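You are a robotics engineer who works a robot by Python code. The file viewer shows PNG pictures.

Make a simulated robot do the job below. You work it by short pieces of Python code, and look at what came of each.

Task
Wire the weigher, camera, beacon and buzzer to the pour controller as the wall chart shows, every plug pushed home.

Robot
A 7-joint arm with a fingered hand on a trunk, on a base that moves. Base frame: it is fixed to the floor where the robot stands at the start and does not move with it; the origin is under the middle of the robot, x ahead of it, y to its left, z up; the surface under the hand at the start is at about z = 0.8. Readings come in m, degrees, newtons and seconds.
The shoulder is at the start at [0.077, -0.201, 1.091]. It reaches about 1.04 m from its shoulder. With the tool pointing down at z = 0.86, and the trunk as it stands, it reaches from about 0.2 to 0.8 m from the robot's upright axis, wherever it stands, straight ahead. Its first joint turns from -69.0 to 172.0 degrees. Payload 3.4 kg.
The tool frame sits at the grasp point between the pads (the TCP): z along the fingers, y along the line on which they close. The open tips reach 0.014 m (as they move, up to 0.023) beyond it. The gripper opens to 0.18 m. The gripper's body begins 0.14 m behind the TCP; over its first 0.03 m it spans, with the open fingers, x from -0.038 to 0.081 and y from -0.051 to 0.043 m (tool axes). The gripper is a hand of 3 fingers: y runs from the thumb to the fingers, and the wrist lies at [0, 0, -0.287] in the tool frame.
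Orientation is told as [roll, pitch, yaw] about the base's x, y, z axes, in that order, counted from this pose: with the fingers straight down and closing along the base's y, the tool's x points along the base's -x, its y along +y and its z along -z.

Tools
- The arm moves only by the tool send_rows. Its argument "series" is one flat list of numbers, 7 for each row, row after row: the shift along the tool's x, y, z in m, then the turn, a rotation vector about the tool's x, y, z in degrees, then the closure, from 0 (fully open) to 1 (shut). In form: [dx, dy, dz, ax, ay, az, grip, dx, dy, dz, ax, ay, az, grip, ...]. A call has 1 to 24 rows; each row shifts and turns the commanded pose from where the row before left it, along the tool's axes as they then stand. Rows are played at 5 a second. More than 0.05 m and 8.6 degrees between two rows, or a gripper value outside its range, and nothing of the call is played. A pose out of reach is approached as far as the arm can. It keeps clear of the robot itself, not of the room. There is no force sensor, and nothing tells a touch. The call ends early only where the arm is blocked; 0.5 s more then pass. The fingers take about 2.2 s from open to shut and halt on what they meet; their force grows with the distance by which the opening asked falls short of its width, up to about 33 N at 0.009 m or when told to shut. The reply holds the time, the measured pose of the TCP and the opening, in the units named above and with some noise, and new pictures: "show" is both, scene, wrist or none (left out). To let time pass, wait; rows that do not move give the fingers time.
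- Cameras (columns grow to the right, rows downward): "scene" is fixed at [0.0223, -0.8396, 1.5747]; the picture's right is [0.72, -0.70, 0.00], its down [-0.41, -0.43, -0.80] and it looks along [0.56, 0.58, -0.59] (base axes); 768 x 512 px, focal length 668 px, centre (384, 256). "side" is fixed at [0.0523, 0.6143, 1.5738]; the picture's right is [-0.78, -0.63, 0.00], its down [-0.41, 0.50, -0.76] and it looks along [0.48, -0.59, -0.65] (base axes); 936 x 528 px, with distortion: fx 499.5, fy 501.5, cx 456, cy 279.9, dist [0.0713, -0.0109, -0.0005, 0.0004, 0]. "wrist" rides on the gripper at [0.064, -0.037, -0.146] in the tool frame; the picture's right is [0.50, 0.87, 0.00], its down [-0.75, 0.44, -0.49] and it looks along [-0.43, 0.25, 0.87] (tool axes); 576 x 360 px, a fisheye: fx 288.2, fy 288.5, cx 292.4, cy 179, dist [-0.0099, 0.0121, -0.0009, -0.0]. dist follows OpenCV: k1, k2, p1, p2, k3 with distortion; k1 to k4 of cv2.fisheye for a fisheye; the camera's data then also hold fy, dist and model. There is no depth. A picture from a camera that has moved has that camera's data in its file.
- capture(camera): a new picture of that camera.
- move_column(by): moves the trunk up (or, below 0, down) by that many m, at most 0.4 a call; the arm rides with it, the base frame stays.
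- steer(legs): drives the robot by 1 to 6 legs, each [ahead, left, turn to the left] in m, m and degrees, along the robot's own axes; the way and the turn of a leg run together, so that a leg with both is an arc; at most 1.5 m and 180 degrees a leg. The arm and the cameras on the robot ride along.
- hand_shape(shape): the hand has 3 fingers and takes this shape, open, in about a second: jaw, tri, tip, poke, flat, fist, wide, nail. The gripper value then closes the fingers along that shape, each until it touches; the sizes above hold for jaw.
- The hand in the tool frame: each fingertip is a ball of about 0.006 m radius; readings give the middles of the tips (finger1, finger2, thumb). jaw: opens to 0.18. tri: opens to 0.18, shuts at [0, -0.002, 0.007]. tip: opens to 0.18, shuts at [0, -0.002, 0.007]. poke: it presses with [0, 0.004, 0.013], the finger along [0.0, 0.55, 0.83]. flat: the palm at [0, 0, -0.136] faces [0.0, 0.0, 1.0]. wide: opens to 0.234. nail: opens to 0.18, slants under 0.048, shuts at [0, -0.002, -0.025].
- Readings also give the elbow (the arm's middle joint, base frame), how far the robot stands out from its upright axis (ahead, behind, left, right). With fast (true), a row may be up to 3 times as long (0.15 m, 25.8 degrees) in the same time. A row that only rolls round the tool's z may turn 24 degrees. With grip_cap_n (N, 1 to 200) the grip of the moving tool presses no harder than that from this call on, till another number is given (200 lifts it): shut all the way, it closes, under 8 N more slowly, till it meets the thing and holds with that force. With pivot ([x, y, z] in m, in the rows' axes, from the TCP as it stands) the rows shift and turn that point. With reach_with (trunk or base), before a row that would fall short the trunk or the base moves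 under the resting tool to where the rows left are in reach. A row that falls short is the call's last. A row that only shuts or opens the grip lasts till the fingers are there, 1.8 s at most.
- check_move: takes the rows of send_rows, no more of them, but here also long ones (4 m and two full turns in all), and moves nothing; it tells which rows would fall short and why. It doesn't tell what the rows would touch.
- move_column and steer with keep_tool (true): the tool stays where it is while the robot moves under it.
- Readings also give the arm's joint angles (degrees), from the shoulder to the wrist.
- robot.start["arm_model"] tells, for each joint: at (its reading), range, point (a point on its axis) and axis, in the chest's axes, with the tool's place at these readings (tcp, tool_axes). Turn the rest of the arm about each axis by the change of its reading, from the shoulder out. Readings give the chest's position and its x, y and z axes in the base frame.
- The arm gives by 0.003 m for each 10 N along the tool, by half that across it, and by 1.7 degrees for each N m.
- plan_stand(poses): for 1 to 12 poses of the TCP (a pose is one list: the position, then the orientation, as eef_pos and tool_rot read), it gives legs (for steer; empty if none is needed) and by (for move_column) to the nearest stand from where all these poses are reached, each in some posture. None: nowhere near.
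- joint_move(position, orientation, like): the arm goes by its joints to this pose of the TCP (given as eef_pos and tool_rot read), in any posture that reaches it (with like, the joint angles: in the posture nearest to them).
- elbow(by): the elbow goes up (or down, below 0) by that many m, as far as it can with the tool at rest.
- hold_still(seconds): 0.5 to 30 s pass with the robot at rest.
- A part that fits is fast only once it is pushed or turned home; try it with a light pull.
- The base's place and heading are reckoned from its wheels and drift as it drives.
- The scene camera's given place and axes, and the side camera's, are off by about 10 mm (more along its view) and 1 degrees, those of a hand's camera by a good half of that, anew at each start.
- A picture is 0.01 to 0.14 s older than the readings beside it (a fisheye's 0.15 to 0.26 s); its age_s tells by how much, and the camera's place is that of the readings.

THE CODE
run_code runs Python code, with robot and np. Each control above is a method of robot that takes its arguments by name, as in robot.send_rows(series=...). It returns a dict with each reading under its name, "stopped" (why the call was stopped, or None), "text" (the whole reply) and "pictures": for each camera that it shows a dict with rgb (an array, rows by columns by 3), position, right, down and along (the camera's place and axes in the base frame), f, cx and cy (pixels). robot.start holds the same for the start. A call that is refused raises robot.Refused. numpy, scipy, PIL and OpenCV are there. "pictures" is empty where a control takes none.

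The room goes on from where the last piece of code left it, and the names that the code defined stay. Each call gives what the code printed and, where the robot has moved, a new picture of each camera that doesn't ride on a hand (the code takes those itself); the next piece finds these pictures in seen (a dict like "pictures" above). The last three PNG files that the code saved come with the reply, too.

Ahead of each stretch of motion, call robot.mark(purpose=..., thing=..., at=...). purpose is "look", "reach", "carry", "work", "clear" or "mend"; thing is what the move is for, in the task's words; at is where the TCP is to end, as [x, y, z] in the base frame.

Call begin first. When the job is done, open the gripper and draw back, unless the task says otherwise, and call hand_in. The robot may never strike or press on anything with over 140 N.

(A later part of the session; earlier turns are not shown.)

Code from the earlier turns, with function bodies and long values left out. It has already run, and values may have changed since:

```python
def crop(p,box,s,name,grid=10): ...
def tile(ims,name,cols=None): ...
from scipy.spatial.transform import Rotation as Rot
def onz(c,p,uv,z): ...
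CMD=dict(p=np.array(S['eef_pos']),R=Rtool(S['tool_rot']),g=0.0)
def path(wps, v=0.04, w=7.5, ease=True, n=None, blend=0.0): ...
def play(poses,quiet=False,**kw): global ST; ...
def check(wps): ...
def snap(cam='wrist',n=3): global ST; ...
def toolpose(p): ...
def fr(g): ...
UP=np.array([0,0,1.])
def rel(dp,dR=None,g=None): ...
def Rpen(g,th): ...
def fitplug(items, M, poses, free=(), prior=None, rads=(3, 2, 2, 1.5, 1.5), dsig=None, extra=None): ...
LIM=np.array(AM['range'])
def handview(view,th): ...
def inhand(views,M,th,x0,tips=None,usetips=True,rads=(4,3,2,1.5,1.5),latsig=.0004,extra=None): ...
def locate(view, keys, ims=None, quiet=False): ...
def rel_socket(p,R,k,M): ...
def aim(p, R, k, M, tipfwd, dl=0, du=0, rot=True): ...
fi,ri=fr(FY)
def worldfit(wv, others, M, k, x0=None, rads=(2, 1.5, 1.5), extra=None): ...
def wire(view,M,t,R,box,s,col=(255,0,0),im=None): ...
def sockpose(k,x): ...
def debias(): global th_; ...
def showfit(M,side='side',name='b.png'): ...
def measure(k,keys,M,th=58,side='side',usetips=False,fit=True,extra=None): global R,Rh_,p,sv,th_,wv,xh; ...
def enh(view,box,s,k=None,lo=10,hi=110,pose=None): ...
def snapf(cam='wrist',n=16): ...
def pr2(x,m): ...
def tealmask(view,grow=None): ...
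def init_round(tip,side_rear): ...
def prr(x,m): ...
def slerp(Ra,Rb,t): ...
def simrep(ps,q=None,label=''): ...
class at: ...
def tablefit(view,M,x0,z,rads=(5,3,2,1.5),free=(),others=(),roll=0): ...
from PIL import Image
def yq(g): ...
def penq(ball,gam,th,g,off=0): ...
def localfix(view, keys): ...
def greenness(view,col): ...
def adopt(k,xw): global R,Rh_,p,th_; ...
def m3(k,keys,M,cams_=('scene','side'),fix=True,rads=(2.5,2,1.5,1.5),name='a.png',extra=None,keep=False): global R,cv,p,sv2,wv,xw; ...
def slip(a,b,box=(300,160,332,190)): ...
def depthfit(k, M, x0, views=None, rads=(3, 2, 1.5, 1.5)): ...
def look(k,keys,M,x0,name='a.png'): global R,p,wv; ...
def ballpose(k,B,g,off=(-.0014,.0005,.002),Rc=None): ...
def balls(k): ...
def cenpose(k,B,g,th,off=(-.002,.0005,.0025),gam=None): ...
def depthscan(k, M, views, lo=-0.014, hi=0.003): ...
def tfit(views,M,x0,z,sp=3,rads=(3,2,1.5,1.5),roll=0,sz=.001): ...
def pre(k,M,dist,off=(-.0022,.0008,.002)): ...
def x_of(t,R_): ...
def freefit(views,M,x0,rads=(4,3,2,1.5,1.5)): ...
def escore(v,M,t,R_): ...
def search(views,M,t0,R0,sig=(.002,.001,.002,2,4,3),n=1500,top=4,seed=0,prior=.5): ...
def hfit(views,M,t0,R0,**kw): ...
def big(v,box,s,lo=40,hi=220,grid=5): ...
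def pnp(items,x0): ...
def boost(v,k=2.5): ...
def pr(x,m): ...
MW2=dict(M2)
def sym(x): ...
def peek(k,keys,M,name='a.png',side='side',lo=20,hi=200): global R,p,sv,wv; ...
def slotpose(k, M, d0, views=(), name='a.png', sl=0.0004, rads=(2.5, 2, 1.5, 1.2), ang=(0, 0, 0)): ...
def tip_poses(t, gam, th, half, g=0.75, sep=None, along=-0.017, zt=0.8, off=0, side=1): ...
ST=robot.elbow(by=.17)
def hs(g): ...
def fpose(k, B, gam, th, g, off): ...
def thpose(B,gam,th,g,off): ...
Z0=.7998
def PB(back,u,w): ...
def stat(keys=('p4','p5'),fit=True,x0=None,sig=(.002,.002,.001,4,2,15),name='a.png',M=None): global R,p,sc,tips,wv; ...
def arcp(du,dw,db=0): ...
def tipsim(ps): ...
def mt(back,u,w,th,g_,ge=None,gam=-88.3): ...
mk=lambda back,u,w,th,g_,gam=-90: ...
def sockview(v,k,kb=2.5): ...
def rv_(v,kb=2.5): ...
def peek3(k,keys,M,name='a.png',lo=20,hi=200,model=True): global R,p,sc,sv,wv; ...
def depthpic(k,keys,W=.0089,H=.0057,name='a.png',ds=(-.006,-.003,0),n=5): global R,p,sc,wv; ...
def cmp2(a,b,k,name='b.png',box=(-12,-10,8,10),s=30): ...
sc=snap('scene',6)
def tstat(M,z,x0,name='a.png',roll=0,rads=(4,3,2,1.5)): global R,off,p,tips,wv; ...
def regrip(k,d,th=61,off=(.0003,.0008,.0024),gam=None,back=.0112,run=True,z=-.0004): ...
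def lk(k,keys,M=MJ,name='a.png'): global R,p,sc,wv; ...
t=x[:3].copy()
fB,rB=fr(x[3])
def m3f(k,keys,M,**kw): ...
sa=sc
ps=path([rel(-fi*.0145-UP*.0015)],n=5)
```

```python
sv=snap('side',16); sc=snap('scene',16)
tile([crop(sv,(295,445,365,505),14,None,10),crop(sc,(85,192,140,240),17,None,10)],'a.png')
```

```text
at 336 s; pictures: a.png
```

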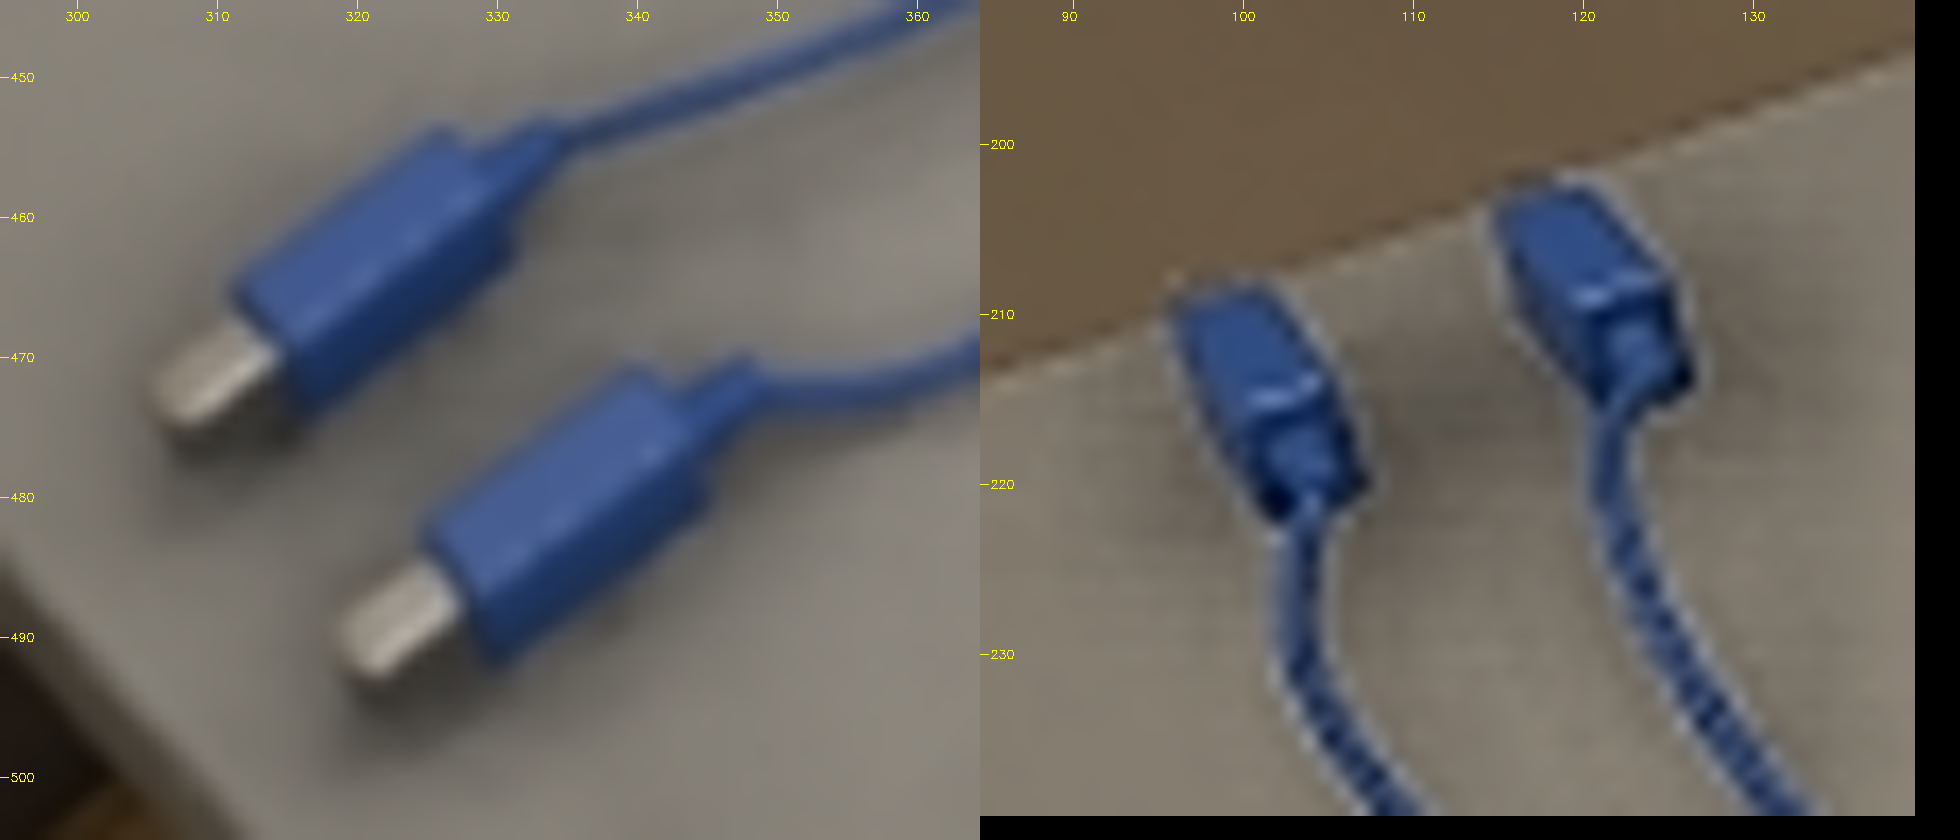

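```python
MB=dict(MW2); MB.update(L=.030,W=.018,H=.013,l=.014,w=.012,h=.008)
X=[]
for uv in ((313.5,467.0),(327,484)):
    P=onz('side',sv,np.array(uv,float),Z0+.018); X.append(np.r_[P[:2],Z0+.009,84,0,90]); print(P)
pr=lambda x,m:np.r_[x[4]/1.5,(x[5]-90)/1.5,(x[2]-Z0-m['W']/2)/.0005,x[10]/1.5,(x[11]-90)/1.5,(x[8]-Z0-m['W']/2)/.0005]
svb,scb=boost(sv,1.5),boost(sc,1.5)
P,MB1,sd,ims=fitplug([(svb,0),(svb,1),(scb,0),(scb,1)],MB,X,free=('L','W','H','l','w','h'),prior=pr,rads=(3,2,2,1.5,1.5),dsig=.002)
print(P.round(4),{k:(round(v*1e3,2) if not isinstance(v,str) else v) for k,v in MB1.items()}); print((sd[12:18]*1e3).round(2))
tile(ims,'a.png',2)
```

```text
[0.4912 0.42   0.8178]
[0.452  0.4249 0.8178]
[[ 0.4924  0.4227  0.8079 82.0666  0.3965 88.7661]
 [ 0.4526  0.4282  0.8079 79.4886  0.5374 88.5174]] {'kind': 'box', 'L': np.float64(29.72), 'W': np.float64(15.88), 'H': np.float64(12.95), 'rb': 0.51, 'l': np.float64(10.31), 'w': np.float64(7.63), 'h': np.float64(8.69), 'Lr': 10.0, 'r0': np.float64(4.3), 'r1': np.float64(2.95)}
[0.28 0.42 0.17 0.26 0.96 0.4 ]
at 336 s; pictures: a.png
```

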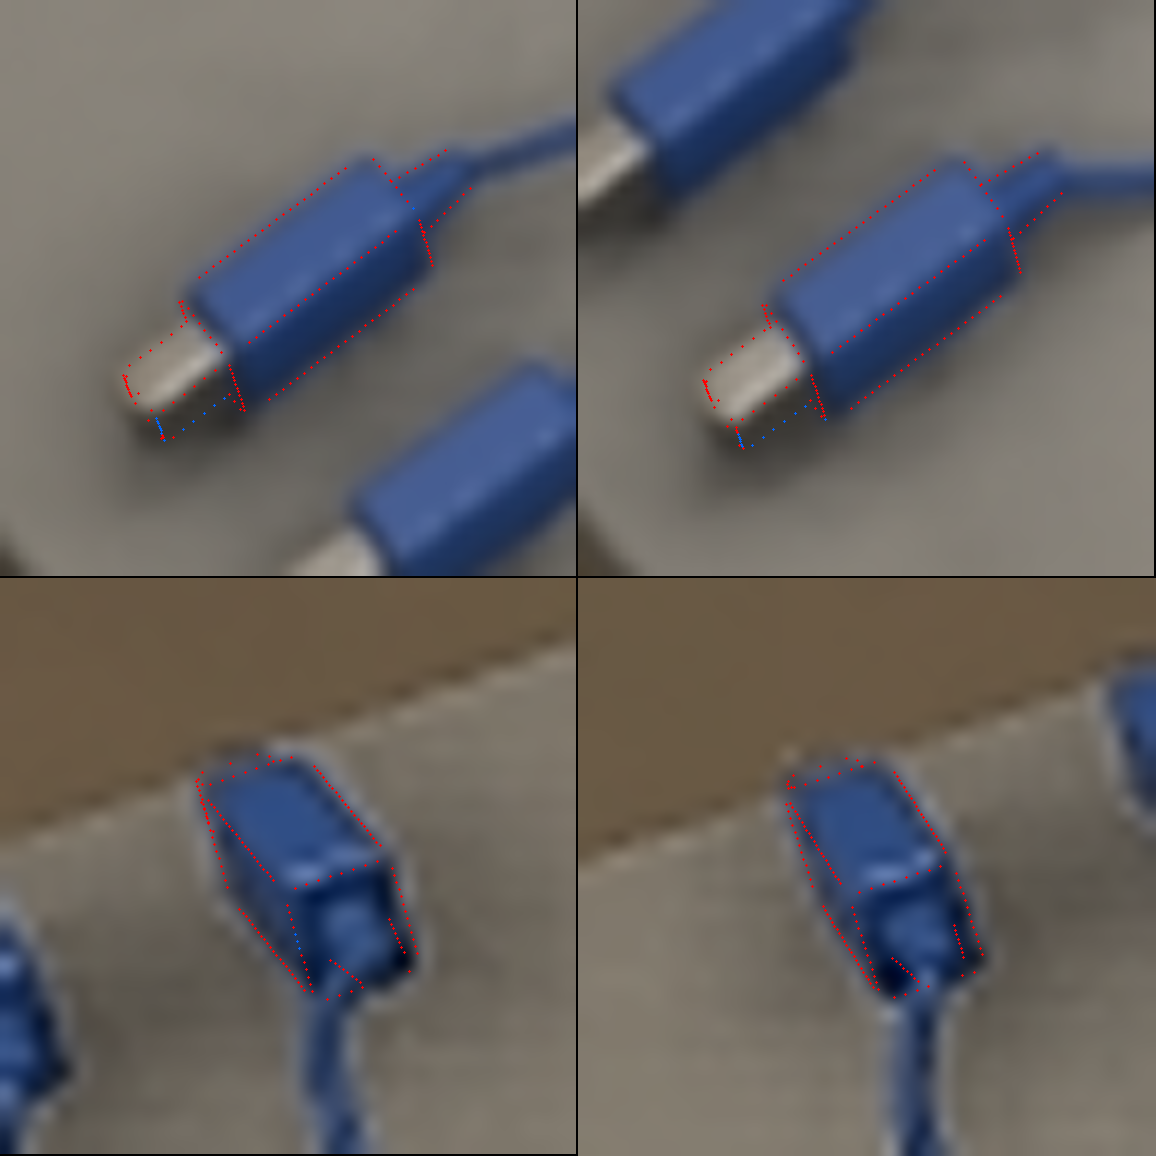

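```python
MB1s=MB1; XB=P.copy()
robot.mark(purpose='clear',thing='red plug at the buzzer',at=[float(x) for x in CMD['p']-fi*.01+UP*.01])
ps=[rel(-fi*.0015),rel(-fi*.003,g=.93),rel(-fi*.005+UP*.002,g=.87),rel(-fi*.007+UP*.005,g=.81),rel(-fi*.008+UP*.008,g=.81)]
simrep(ps); play(ps)
wv=snap(n=5); sc=snap('scene',5); sv=snap('side',5)
tile([crop(wv,(170,50,450,330),3,None,0),crop(sc,(560,400,680,512),7,None,0)],'a.png'); crop(sv,(530,120,640,210),8,'b.png',0);
```

```text
5 rows end [ 123.  103. -124.   84.  -57.   21.  -41.] elb [ 0.03 -0.59  1.05] low None marg [ 46.  44.  20.  60. 107.  94. 128.] err 0.0 dq 1.0
t 336.9 pos [0.6191, -0.6836, 0.8607] rot [-59.9, 0.3, 86.6] w 0.0346 stop None
  tips [[0.0214, 0.0123, 0.0065], [-0.0197, 0.0117, 0.0072], [0.0, -0.0237, 0.0068]] q [120.2, 103.7, -120.5, 85.3, -61.3, 21.5, -37.8]
  err mm [-1.9962  1.3403  4.3561] deg [-0.29  0.12 -0.01]
at 337 s; pictures: scene, side, a.png, b.png
```

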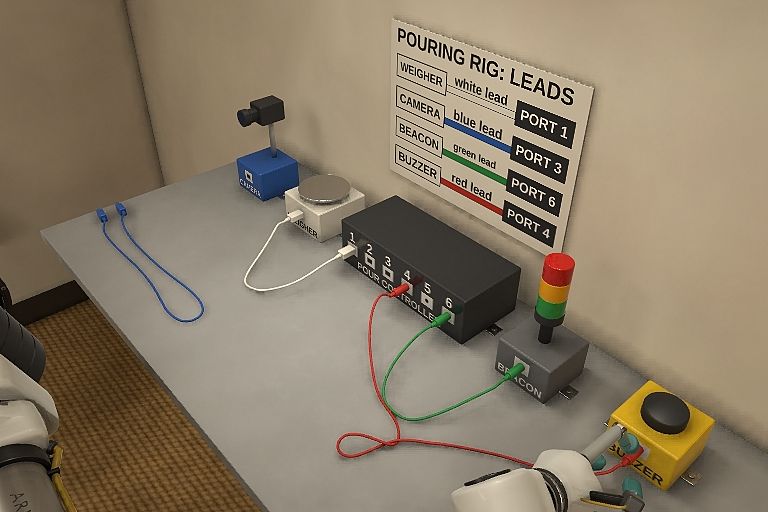

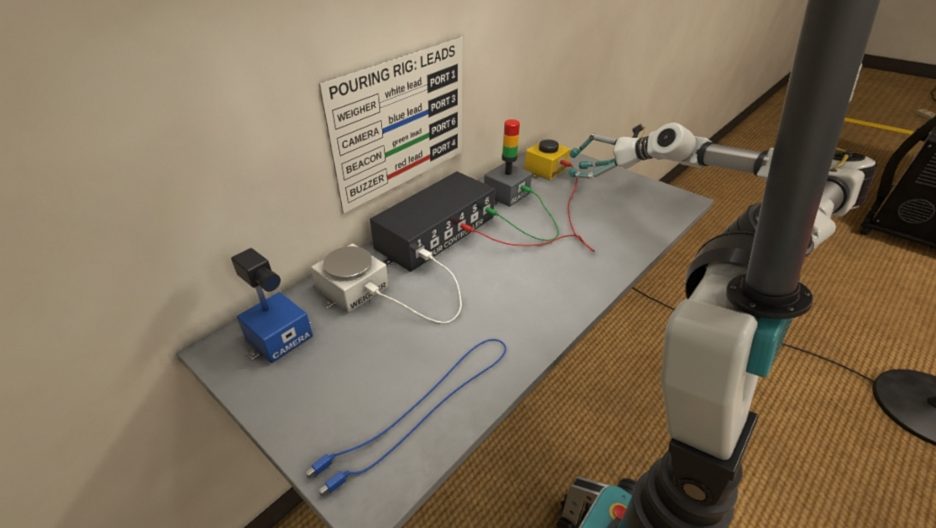

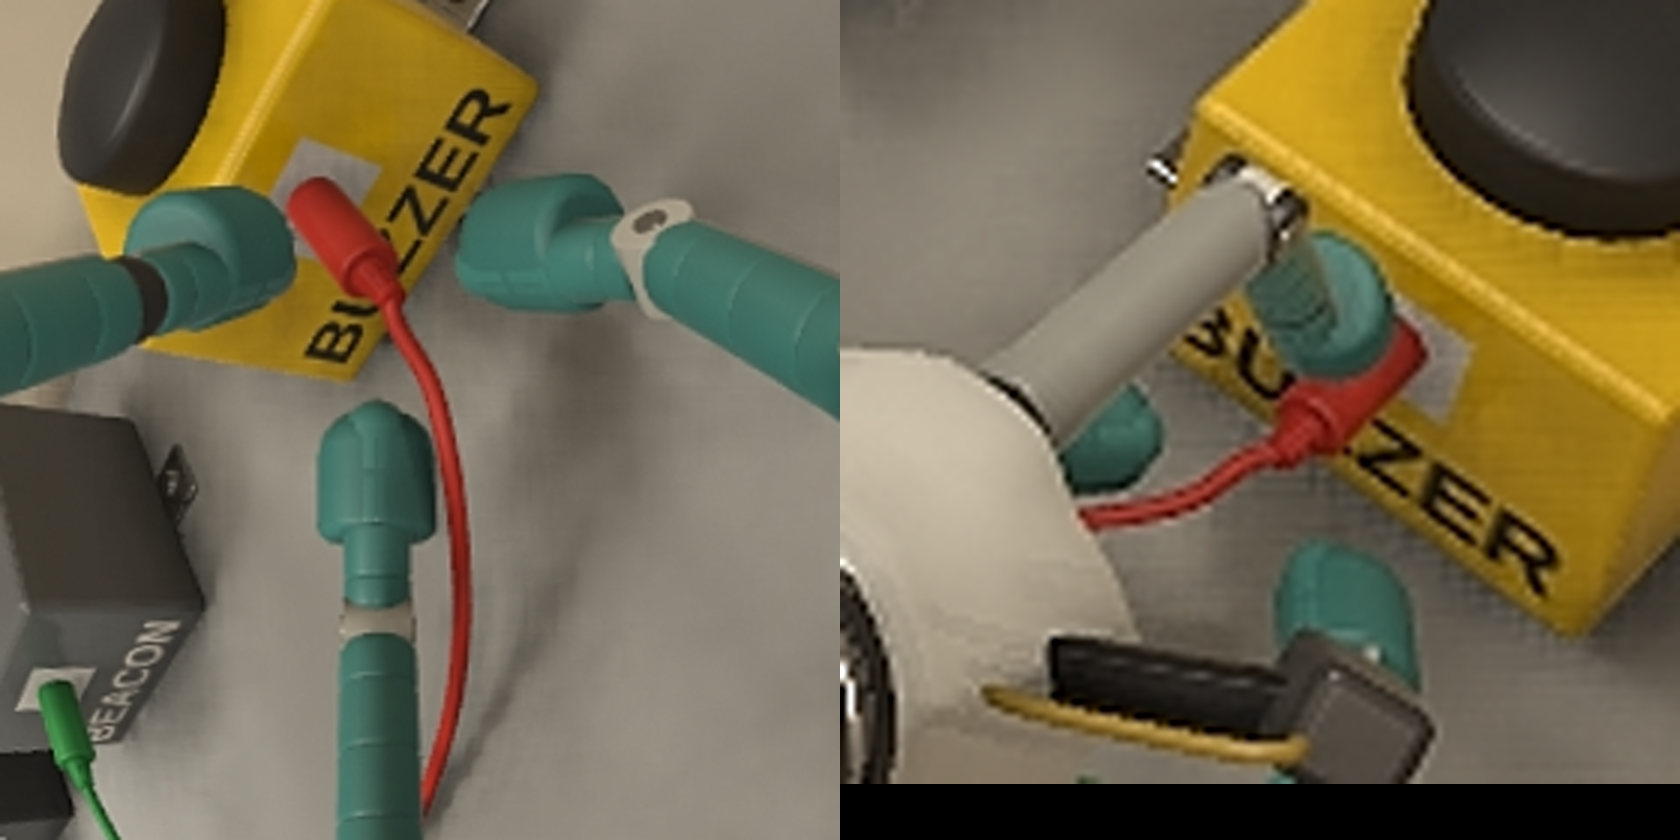

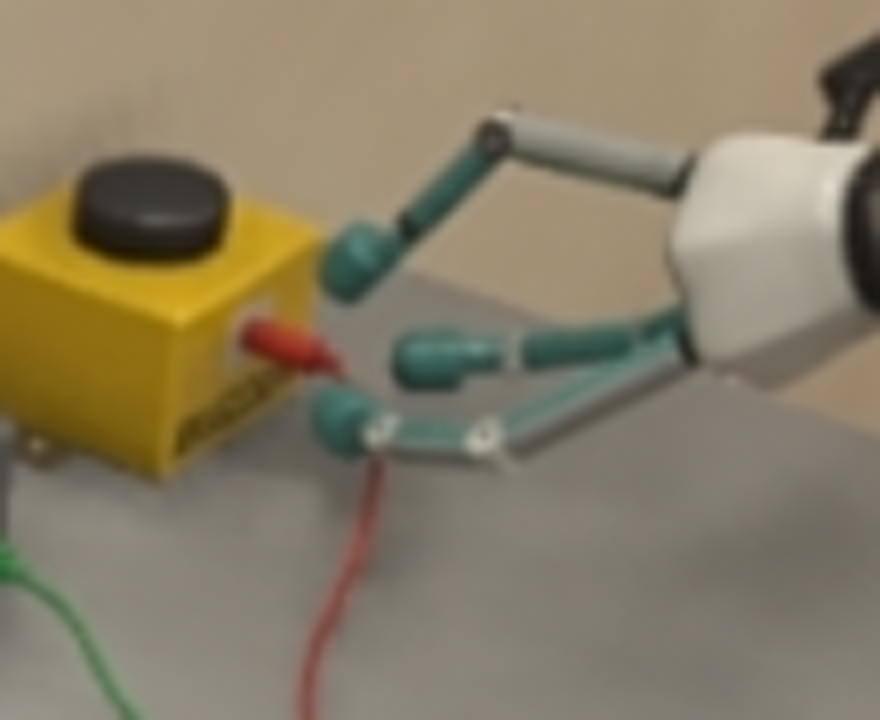

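```python
def trace(view,cam,box,z,col='b'):
    im=view['rgb'].astype(float); m=(im[...,2]-im[...,0])>25
    x0,y0,x1,y1=box; pts=[]
    ys,xs=np.nonzero(m[y0:y1,x0:x1]); return np.array([onz(cam,view,np.array([x+x0,y+y0],float),z) for x,y in zip(xs,ys)])
C=trace(sv,'side',(300,330,520,500),Z0+.003)
def plugframe(x):
    global t,fB,rB
    t=np.array(x[:3]); fB,rB=fr(x[3])
plugframe(XB[0])
bk=-(C-t)@fB*1e3; lf=-(C-t)@rB*1e3
for b in range(40,420,15):
    m=abs(bk-b)<2; l=np.sort(lf[m]); 
    if len(l): 
        sp=np.split(l,np.where(np.diff(l)>6)[0]+1); print(b,[round(s.mean()) for s in sp])
print('b2 front in b1 frame',-(XB[1][:3]-t)@fB*1e3,-(XB[1][:3]-t)@rB*1e3)
for th in (12,0,-8):
  for zz in (.93,):
    end=thpose(PB(16,17,45),82,th,.765,0)
    wps=[(CMD['p']-fi*.02+UP*.04,CMD['R'],.81),(np.array([.56,-.56,.94]),Rpen(0,50),.8),(np.array([.54,-.15,.95]),Rpen(22,34),.78),(np.array([.49,.22,.92]),Rpen(62,th+8),.765),end]
    ps=path(wps,v=.045,blend=2.5); q=simrep(ps,label=str(th))
    with at(end): simrep(path([thpose(PB(16,17,14),82,th,.765,0),thpose(PB(16,-12,16),82,th,.765,0)]),q)
```

```text
40 [-4, 39]
55 [3, 51]
70 [8, 55]
85 [13, 57]
100 [16, 56]
115 [18, 55]
130 [-268, 19, 54]
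145 [-284, 19, 53]
160 [-282, 18, 52]
175 [17, 50]
190 [16, 48]
205 [15, 46]
220 [14, 44]
235 [12, 44]
250 [9, 43]
265 [7, 42]
280 [5, 42]
295 [2, 42]
310 [-1, 43]
325 [-3, 43]
340 [-6, 45]
355 [-9, 46]
370 [-10, 47]
385 [-10, 48]
400 [-9, 46]
415 [-5, 41]
b2 front in b1 frame 0.010047351841084653 40.141678415778536
12 28 rows end [105. -22. -89.  56. -86.  80.  -4.] elb [ 0.42 -0.03  1.11] low 1.11 marg [ 49.   1.  27.  16.  66.  35. 129.] err 0.0 dq 12.0
 4 rows end [102. -22. -90.  52. -87.  78.  -9.] elb [ 0.42 -0.03  1.09] low 1.09 marg [ 66.   1.  56.  50.  76.  36. 163.] err 0.0 dq 3.0
0 28 rows end [102. -23. -81.  55. -94.  97.  -5.] elb [ 0.42 -0.03  1.1 ] low 1.1 marg [ 49.   0.  27.  16.  66.  18. 129.] err 0.054 dq 12.0
 4 rows end [102. -23. -81.  50. -95.  96.  -9.] elb [ 0.42 -0.03  1.1 ] low 1.1 marg [ 68.   0.  66.  48.  69.  18. 163.] err 0.064 dq 3.0
-8 28 rows end [112. -22. -90.  57. -80.  98.  -3.] elb [ 0.42 -0.03  1.15] low 1.11 marg [ 49.   1.  27.  16.  66.  17. 129.] err 0.096 dq 12.0
 4 rows end [112. -22. -90.  55. -80.  98.  -5.] elb [ 0.42 -0.03  1.15] low 1.15 marg [ 58.   1.  57.  53.  84.  17. 167.] err 0.11 dq 2.0
at 337 s; pictures: none, as the robot has not moved
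```

```python
for gam,th in ((84,12),(84,14),(80,12),(70,12)):
    end=thpose(PB(16,17,45),gam,th,.765,0)
    wps=[(CMD['p']-fi*.02+UP*.04,CMD['R'],.81),(np.array([.56,-.56,.94]),Rpen(0,50),.8),(np.array([.54,-.15,.95]),Rpen(22,38),.78),(np.array([.49,.22,.92]),Rpen(62,th+14),.765),end,thpose(PB(16,17,14),gam,th,.765,0),thpose(PB(16,-13,16),gam,th,.765,0),thpose(PB(16,-13,35),gam,th,.765,0),thpose(PB(16,23,35),62,th,.765,0),thpose(PB(16,23,14),62,th,.765,0),thpose(PB(16,53,16),62,th,.765,0)]
    print(gam,th,check(wps)); simrep(path(wps,v=.045))
print(LIM)
```

```text
84 12 would fall short: row 11 (row 11: joint 2 at its end (1 is at the shoulder); short by 0.01 m and 0.0 degrees; another posture of the arm reaches the last pose; with reach_with the robot looks for a place from which the rows are in reach)
fingertips at the last pose, as now bent (base frame): [[0.437, 0.371, 0.81], [0.401, 0.391, 0.81], [0.435, 0.412, 0.817]]
 34 rows end [  97.  -23.  -82.   64. -103.   86.   27.] elb [ 0.42 -0.03  1.07] low 1.07 marg [ 49.   0.  27.  14.  61.  29. 127.] err 0.018 dq 13.0
84 14 every row is in reach
fingertips at the last pose, as now bent (base frame): [[0.437, 0.372, 0.808], [0.401, 0.391, 0.808], [0.435, 0.412, 0.817]]
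 34 rows end [106. -23. -93.  67. -91.  75.  28.] elb [ 0.42 -0.03  1.11] low 1.09 marg [ 49.   0.  27.  14.  64.  37. 127.] err 0.0 dq 13.0
80 12 would fall short: row 11 (row 11: joint 2 at its end (1 is at the shoulder); short by 0.01 m and 0.0 degrees; another posture of the arm reaches the last pose; with reach_with the robot looks for a place from which the rows are in reach)
fingertips at the last pose, as now bent (base frame): [[0.437, 0.371, 0.81], [0.401, 0.391, 0.81], [0.435, 0.412, 0.817]]
 33 rows end [ 112.  -23. -100.   64.  -81.   71.   28.] elb [ 0.41 -0.03  1.15] low 1.08 marg [ 49.   0.  27.  14.  64.  30. 127.] err 0.023 dq 19.0
70 12 every row is in reach
fingertips at the last pose, as now bent (base frame): [[0.437, 0.371, 0.81], [0.401, 0.391, 0.81], [0.435, 0.412, 0.817]]
 32 rows end [103. -23. -90.  66. -93.  79.  27.] elb [ 0.42 -0.03  1.1 ] low 1.05 marg [ 49.   0.  27.  14.  57.  26. 127.] err 0.019 dq 16.0
[[ -66.  170.]
 [ -23.  147.]
 [-147.  147.]
 [   2.  144.]
 [-164.  164.]
 [-115.  115.]
 [-172.  172.]]
at 337 s; pictures: scene, side
```

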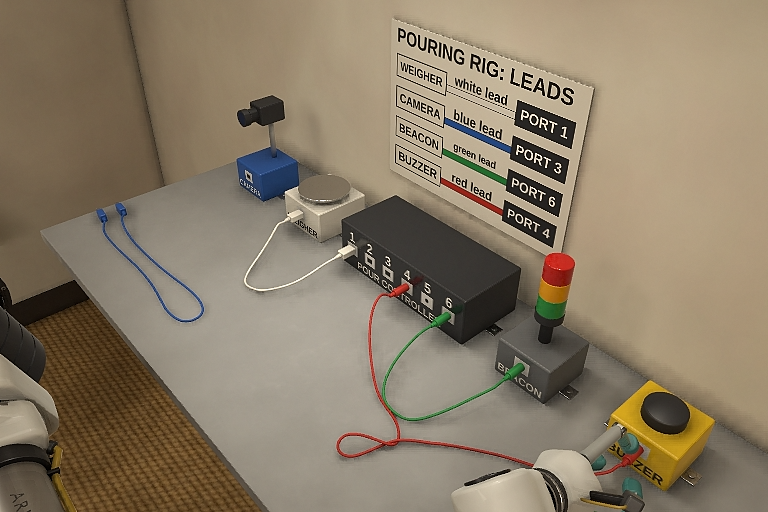

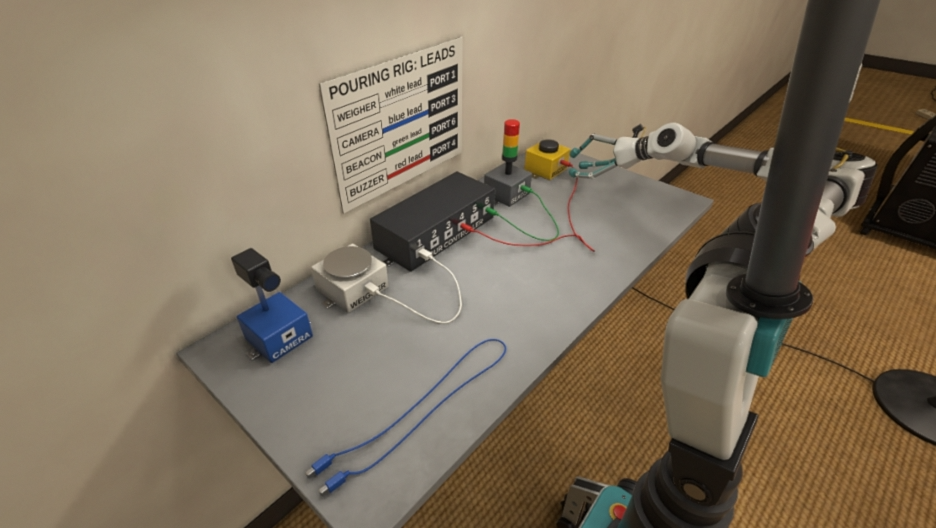

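```python
def Rsp(gam,th,sp): return Rpen(gam,th)@Rot.from_euler('z',sp,degrees=True).as_matrix()
def f2pose(B,gam,th,g,off):
    Rc=Rsp(gam,th,-60); return (np.array(B)-Rc@np.array([-hs(g),yq(g),.007])-off,Rc,g)
off=np.zeros(3)
for gam,th in ((82,28),(82,32),(75,28)):
    end=f2pose(PB(22,20,42),gam,th,.76,0)
    wps=[(CMD['p']-fi*.02+UP*.04,CMD['R'],.81),(np.array([.56,-.56,.94]),Rsp(0,54,-5),.8),(np.array([.54,-.15,.95]),Rsp(22,44,-28),.78),(np.array([.49,.24,.91]),Rsp(64,th+6,-52),.765),end]
    ps=path(wps,v=.045,blend=2.5); q=simrep(ps,label=str((gam,th)))
    with at(end): 
        ps2=path([f2pose(PB(16,17,14),gam,th,.76,0),f2pose(PB(16,-13,16),gam,th,.76,0),f2pose(PB(16,-13,35),gam,th,.76,0),f2pose(PB(16,23,35),gam,th,.76,0),f2pose(PB(16,23,14),gam,th,.76,0),f2pose(PB(16,53,16),gam,th,.76,0)],v=.01); simrep(ps2,q)
tipsim([end,f2pose(PB(16,17,14),82,28,.76,0)])
```

```text
(82, 28) 29 rows end [103. -17. -89.  65. -88.  64. -60.] elb [ 0.44 -0.06  1.1 ] low 1.1 marg [ 49.   6.  27.   9.  57.  47. 112.] err 0.0 dq 9.0
 19 rows end [102. -18. -91.  68. -91.  61. -55.] elb [ 0.43 -0.05  1.1 ] low 1.08 marg [ 67.   5.  56.  57.  73.  51. 105.] err 0.0 dq 2.0
(82, 32) 29 rows end [103. -14. -89.  70. -89.  59. -58.] elb [ 0.44 -0.08  1.1 ] low 1.1 marg [ 49.   9.  27.   9.  56.  48. 114.] err 0.0 dq 9.0
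 19 rows end [102. -15. -92.  73. -92.  57. -53.] elb [ 0.44 -0.07  1.09] low 1.08 marg [ 67.   8.  55.  62.  72.  56. 107.] err 0.0 dq 2.0
(75, 28) 29 rows end [105. -17. -90.  67. -91.  63. -50.] elb [ 0.43 -0.06  1.11] low 1.1 marg [ 49.   6.  27.   9.  57.  47. 122.] err 0.0 dq 9.0
 19 rows end [104. -19. -92.  70. -94.  61. -45.] elb [ 0.43 -0.05  1.1 ] low 1.09 marg [ 65.   4.  55.  59.  70.  52. 116.] err 0.0 dq 2.0
[(-12, -8.9, 61.9), (22, 20.0, 42.0), (-19, 39.9, 61.3)]
[(-21, -7.5, 33.9), (16, 17.0, 14.0), (-22, 41.7, 33.3)]
at 337 s; pictures: none, as the robot has not moved
```

```python
end=f2pose(PB(26,20,36),82,30,.76,0)
wps=[(CMD['p']-fi*.015+UP*.04,CMD['R'],.81),(np.array([.575,-.56,.94]),Rsp(0,52,-5),.8),(np.array([.57,-.15,.95]),Rsp(20,42,-28),.78),(np.array([.50,.24,.90]),Rsp(64,35,-52),.765),end]
ps=path([wps[0]],v=.02,ease=False,n=3)
with at(ps[-1]): ps+=path(wps[1:],v=.047,blend=2.5)
simrep(ps); print(len(ps))
robot.mark(purpose='reach',thing='blue plug, to roll it flat',at=[float(x) for x in end[0]])
play(ps)
wv=snap(n=10); p,R=toolpose(wv); off=p-CMD['p']; print(off)
crop(wv,(150,40,450,300),5,'a.png',0); Image.fromarray(wv['rgb']).save('b.png')
```

```text
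30 rows end [103. -14. -90.  69. -88.  60. -59.] elb [ 0.44 -0.08  1.1 ] low 1.1 marg [ 49.   9.  27.  14.  58.  46. 113.] err 0.0 dq 9.0
30
t 345.0 pos [0.4669, 0.4224, 0.857] rot [-16.1, 25.1, -132.1] w 0.0419 stop None
  tips [[0.0244, 0.0133, 0.0066], [-0.0241, 0.0143, 0.0072], [0.0, -0.0269, 0.0071]] q [102.5, -14.1, -89.0, 70.1, -90.1, 61.5, -57.2]
  err mm [-4.1861  1.4082  0.7517] deg [-0.42  0.37 -0.41]
[-0.0054  0.0002 -0.0007]
at 345 s; pictures: scene, side, a.png, b.png
```

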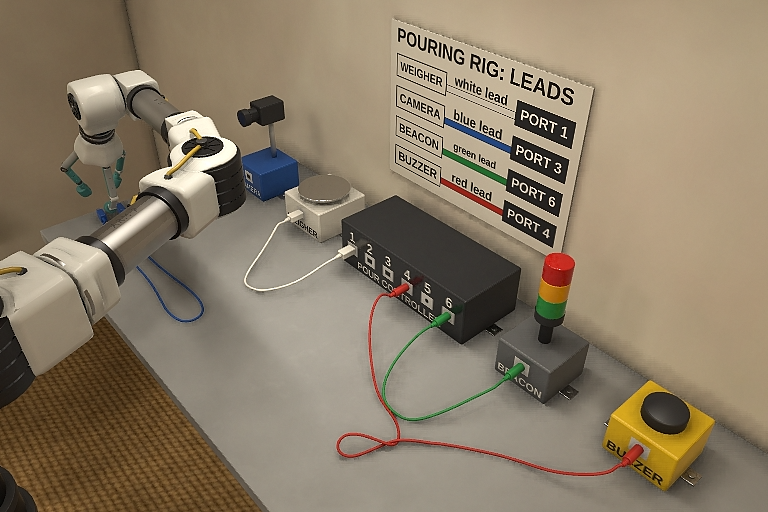

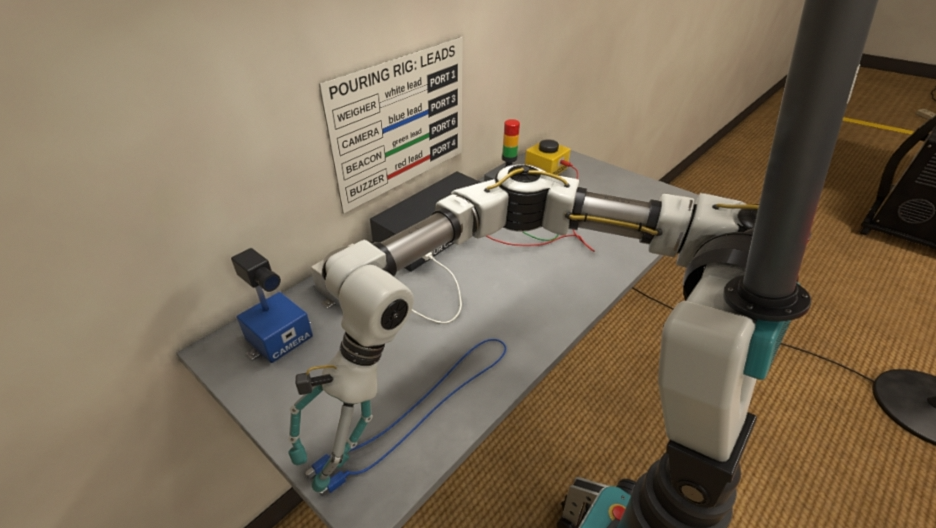

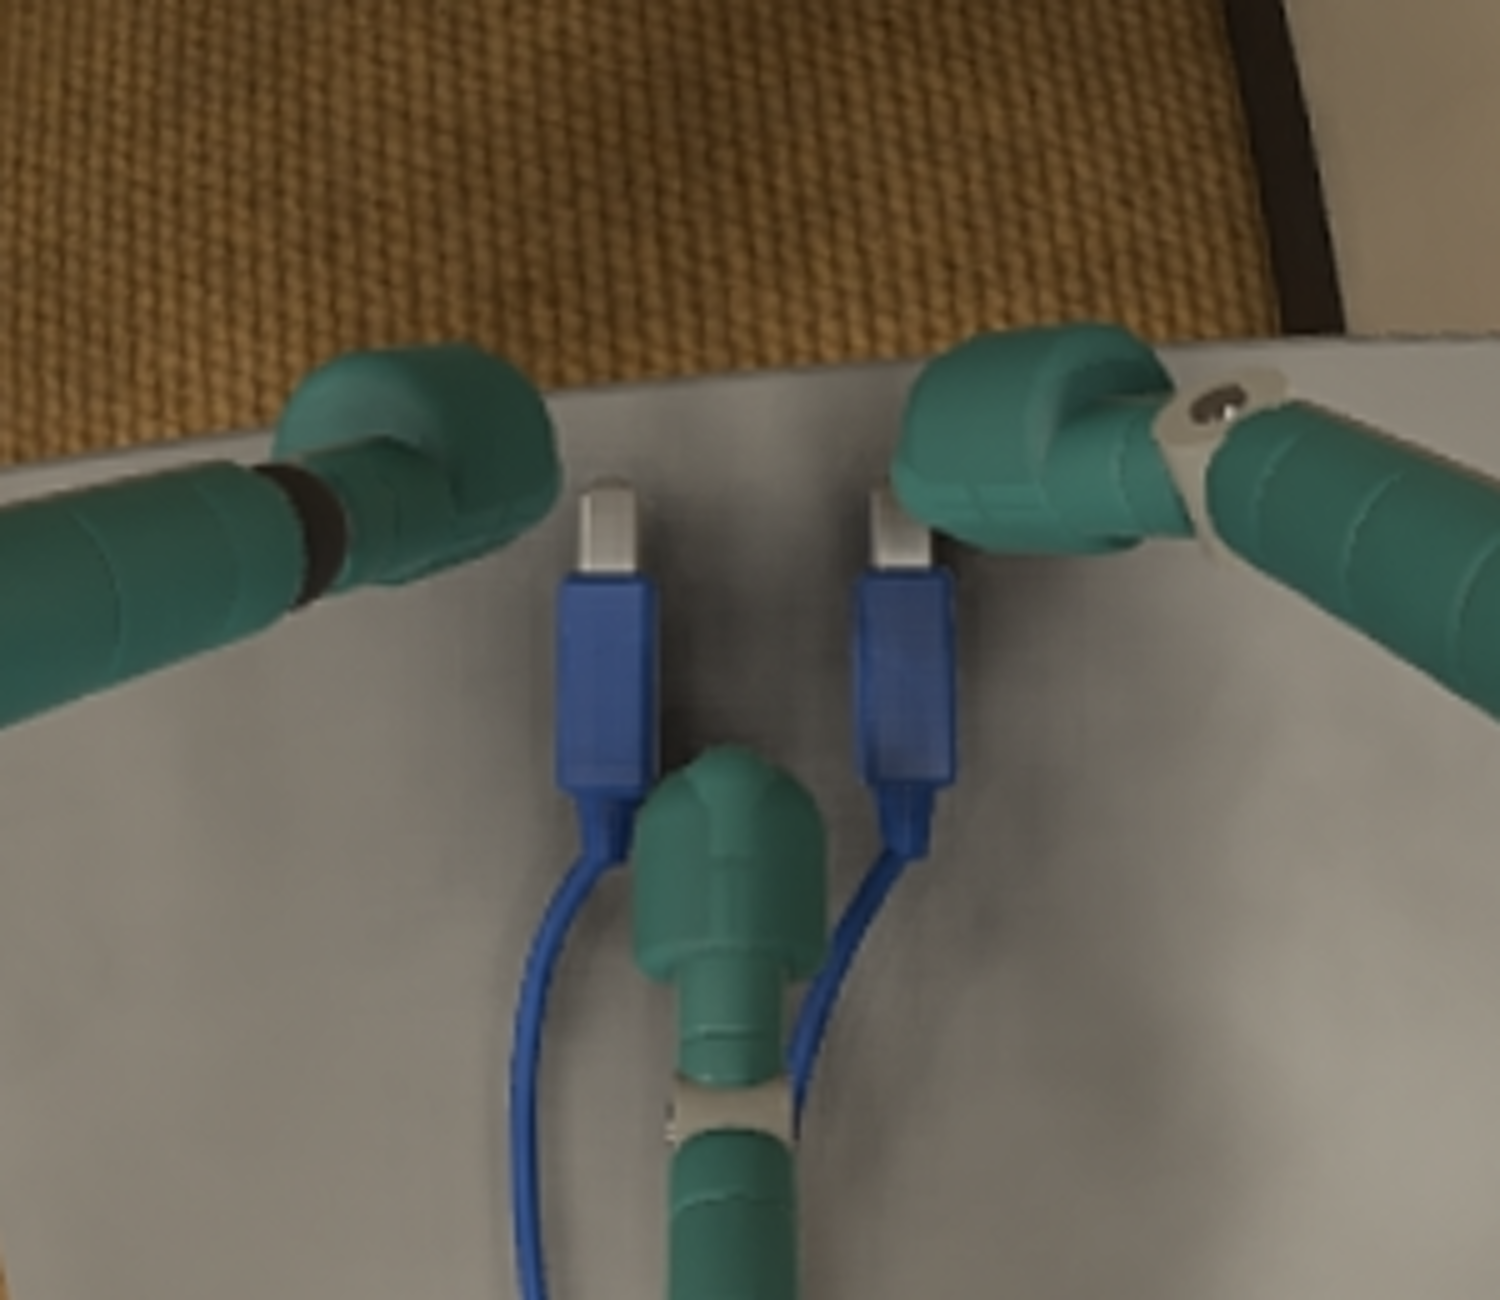

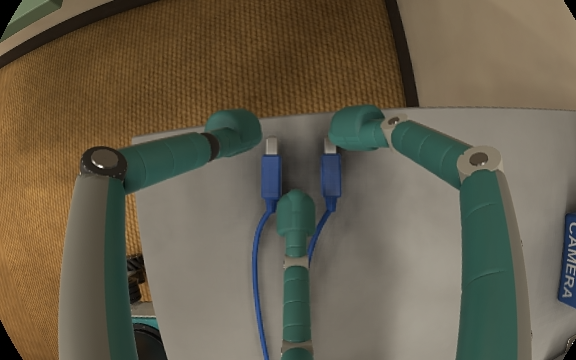

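```python
wb0=wv
MB=dict(MB1s); MB.update(W=.018,l=.012,w=.012,h=.008)
X=[XB[0].copy(),XB[1].copy()]
for x in X: x[2]=Z0+.009; x[5]=90
pr=lambda x,m:np.r_[x[4]/1,(x[5]-90)/1,(x[2]-Z0-m['W']/2)/.0004,x[10]/1,(x[11]-90)/1,(x[8]-Z0-m['W']/2)/.0004]
wvb=boost(wv,1.5)
P,MB2,sd,ims=fitplug([(wvb,0),(wvb,1),(svb,0),(svb,1),(scb,0),(scb,1)],MB,X,free=('L','W','H','l','w','h'),prior=pr,rads=(4,3,2,1.5,1.5),dsig=.0015)
print(P.round(4),{k:(round(float(v)*1e3,2) if not isinstance(v,str) else v) for k,v in MB2.items()}); print((sd[12:18]*1e3).round(2))
tile(ims,'a.png',3)
tile([big(wv,(255,128,290,168),24,20,220,0),big(wv,(313,128,348,168),24,20,220,0)],'b.png')
```

```text
[[ 0.4921  0.4243  0.8081 82.3344  0.0637 88.058 ]
 [ 0.4516  0.4291  0.8081 80.3946  0.1935 87.3355]] {'kind': 'box', 'L': 29.32, 'W': 16.36, 'H': 12.82, 'rb': 0.51, 'l': 10.13, 'w': 7.62, 'h': 7.93, 'Lr': 10.0, 'r0': 4.3, 'r1': 2.95}
[0.2  0.36 0.12 0.21 0.87 0.19]
at 345 s; pictures: a.png, b.png
```

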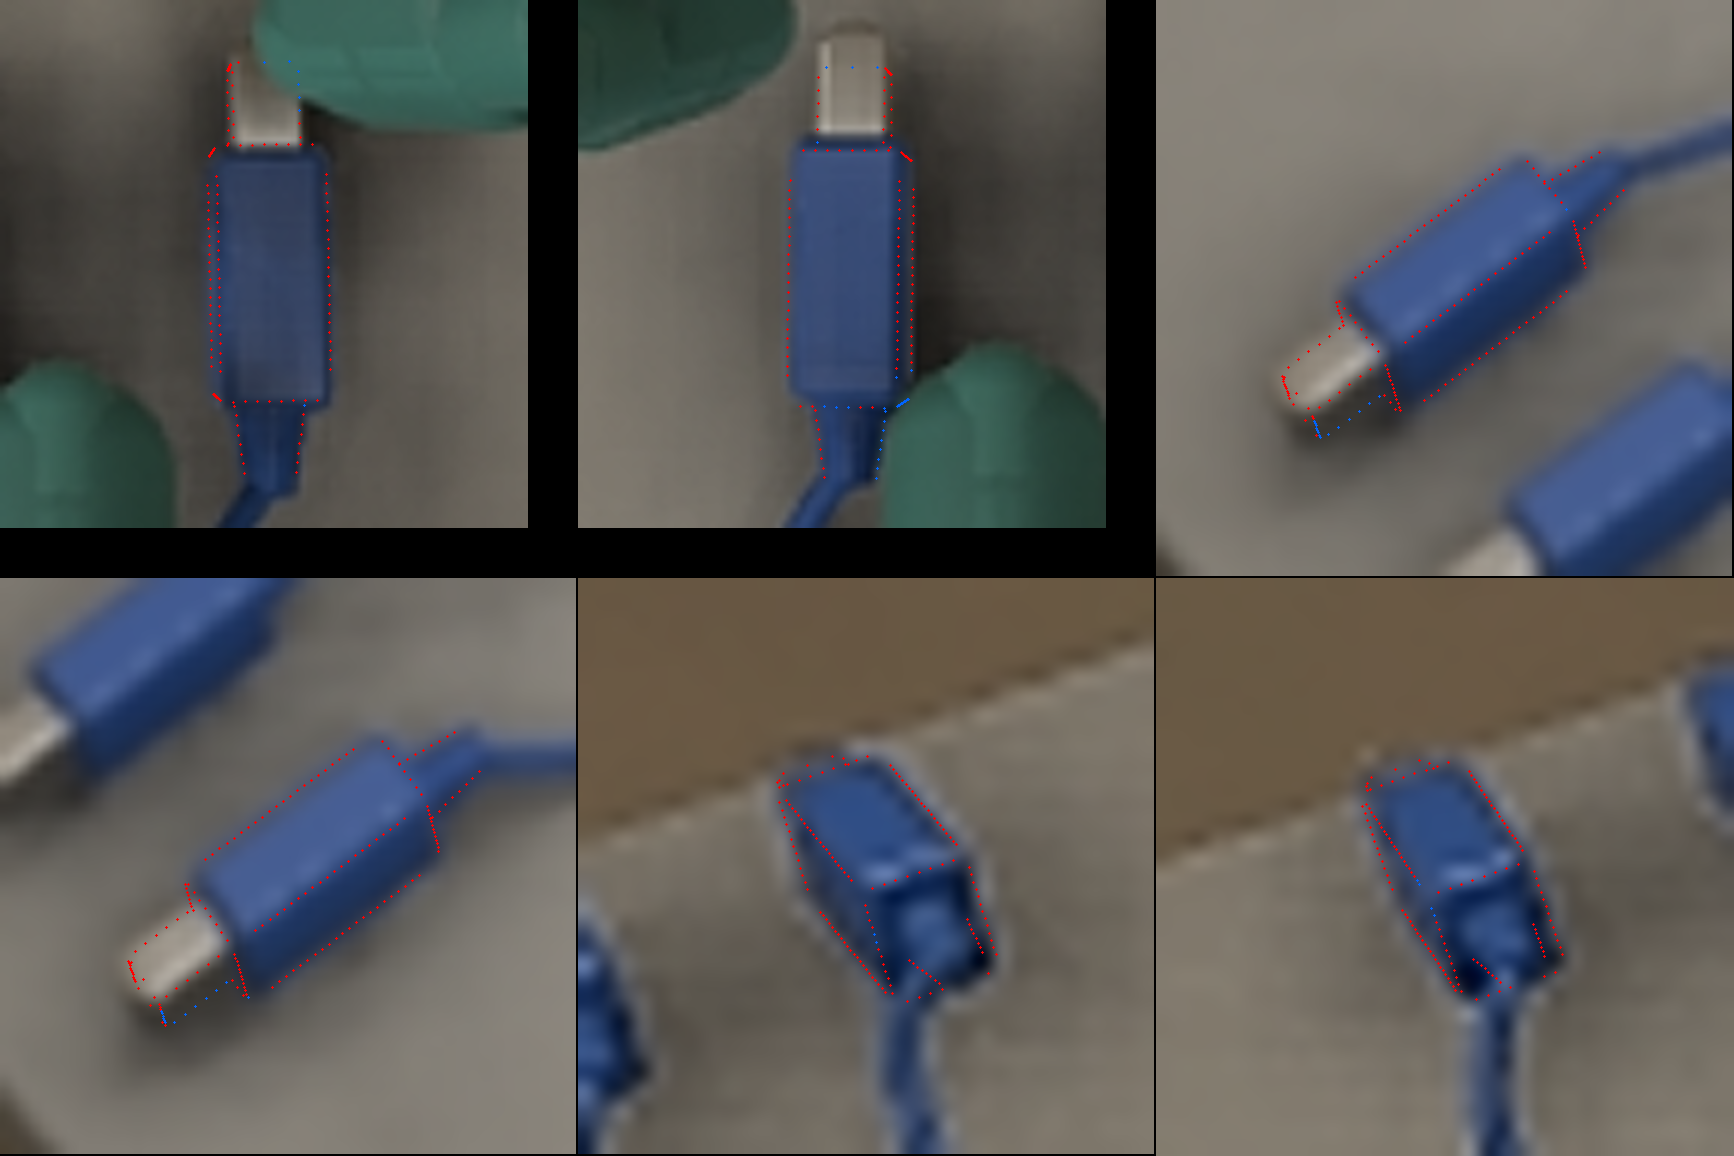

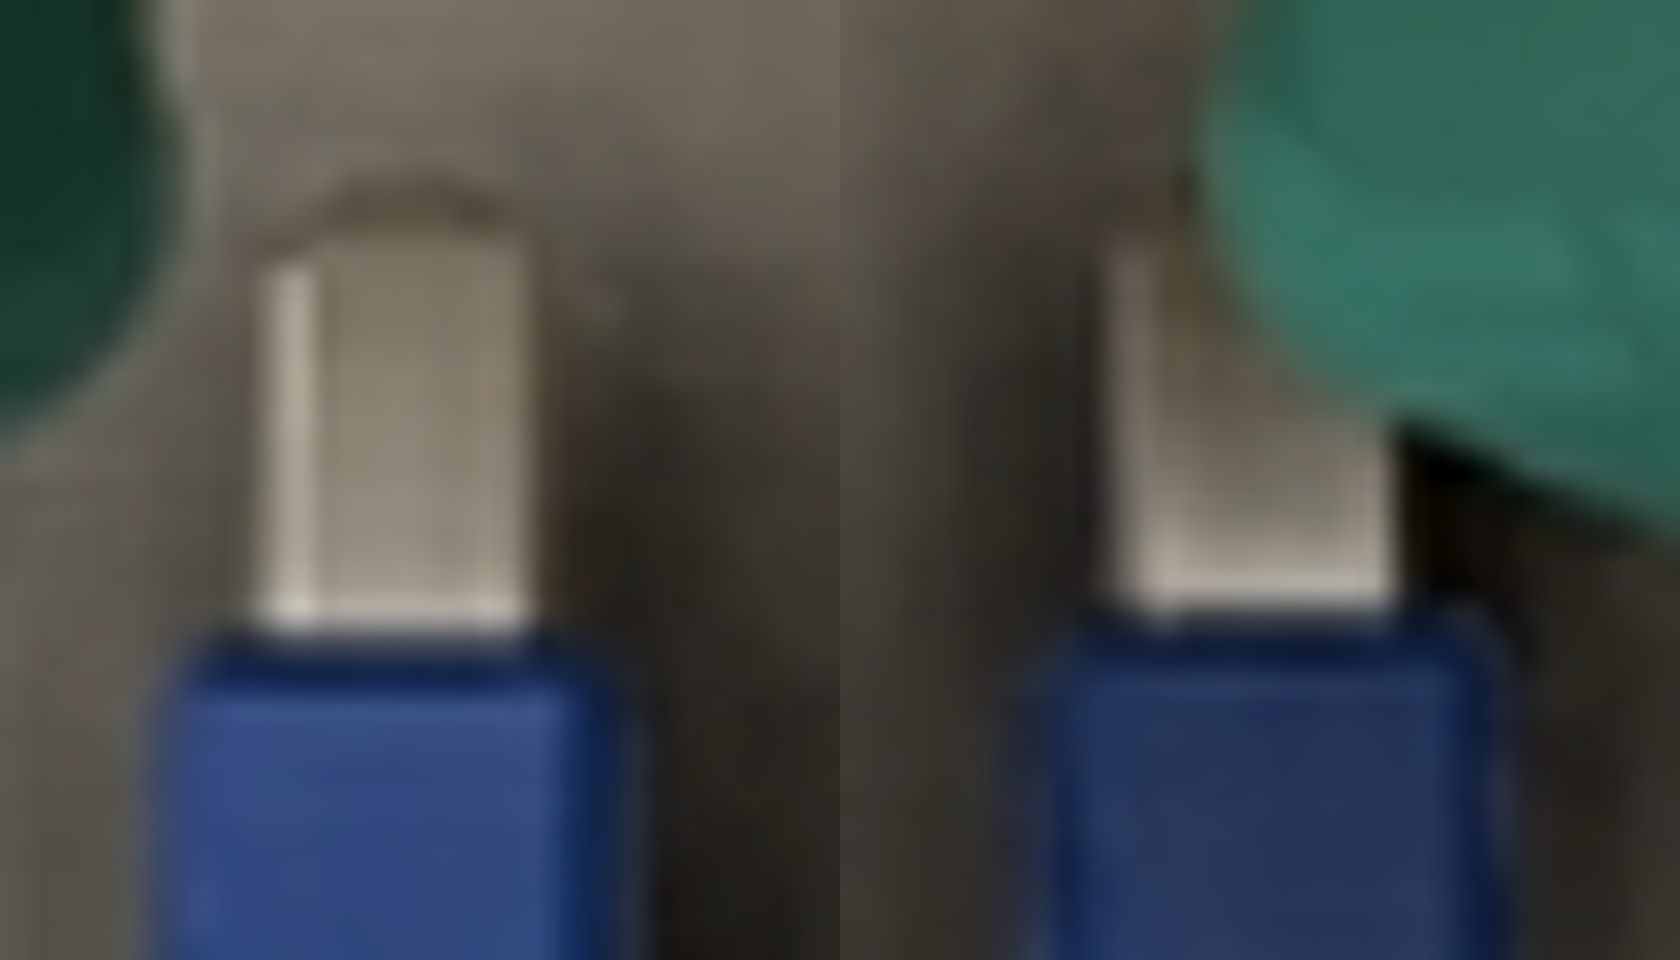

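```python
MB=dict(MB2); MB.update(L=.030,W=.017,H=.0128,l=.012,w=.012,h=.008)
xs=[];IM=[]
for x in P:
    x=x.copy(); x[5]=90
    xx,ims=tfit([wvb],MB,x,Z0+.0085,sp=1,rads=(3,2,1.5),roll=90,sz=.0003); xs.append(xx); IM+=ims
tile(IM,'a.png'); XB=xs
plugframe(XB[0])
p,R=toolpose(wv); tips=np.array(ST['fingertips'])@R.T+p
print('tips',[(round(float(-(a-t)@fB*1e3),1),round(float(-(a-t)@rB*1e3),1),round(float(a[2]-Z0)*1e3,1)) for a in tips])
print('b2',-(XB[1][:3]-t)@fB*1e3,-(XB[1][:3]-t)@rB*1e3)
tipsim([(CMD['p'],CMD['R'],CMD['g'])])
```

```text
plug [ 0.4916  0.4266  0.8082 82.3435 -0.2529 86.3177] sd [0.11 0.18 0.3 ] [0.3 0.9 0.7]
  plug [ 0.4505  0.4302  0.8083 83.8945  0.0177 92.1713] sd [0.1  0.21 0.3 ] [0.4 1.  1. ]
tips [(-6.8, 1.0, 57.0), (29.6, 25.0, 35.6), (-6.8, 48.0, 56.3)]
b2 1.8493514318398065 41.28068560152842
[(-6, -0.5, 56.5), (30, 24.2, 35.3), (-7, 48.8, 55.9)]
at 345 s; pictures: a.png
```

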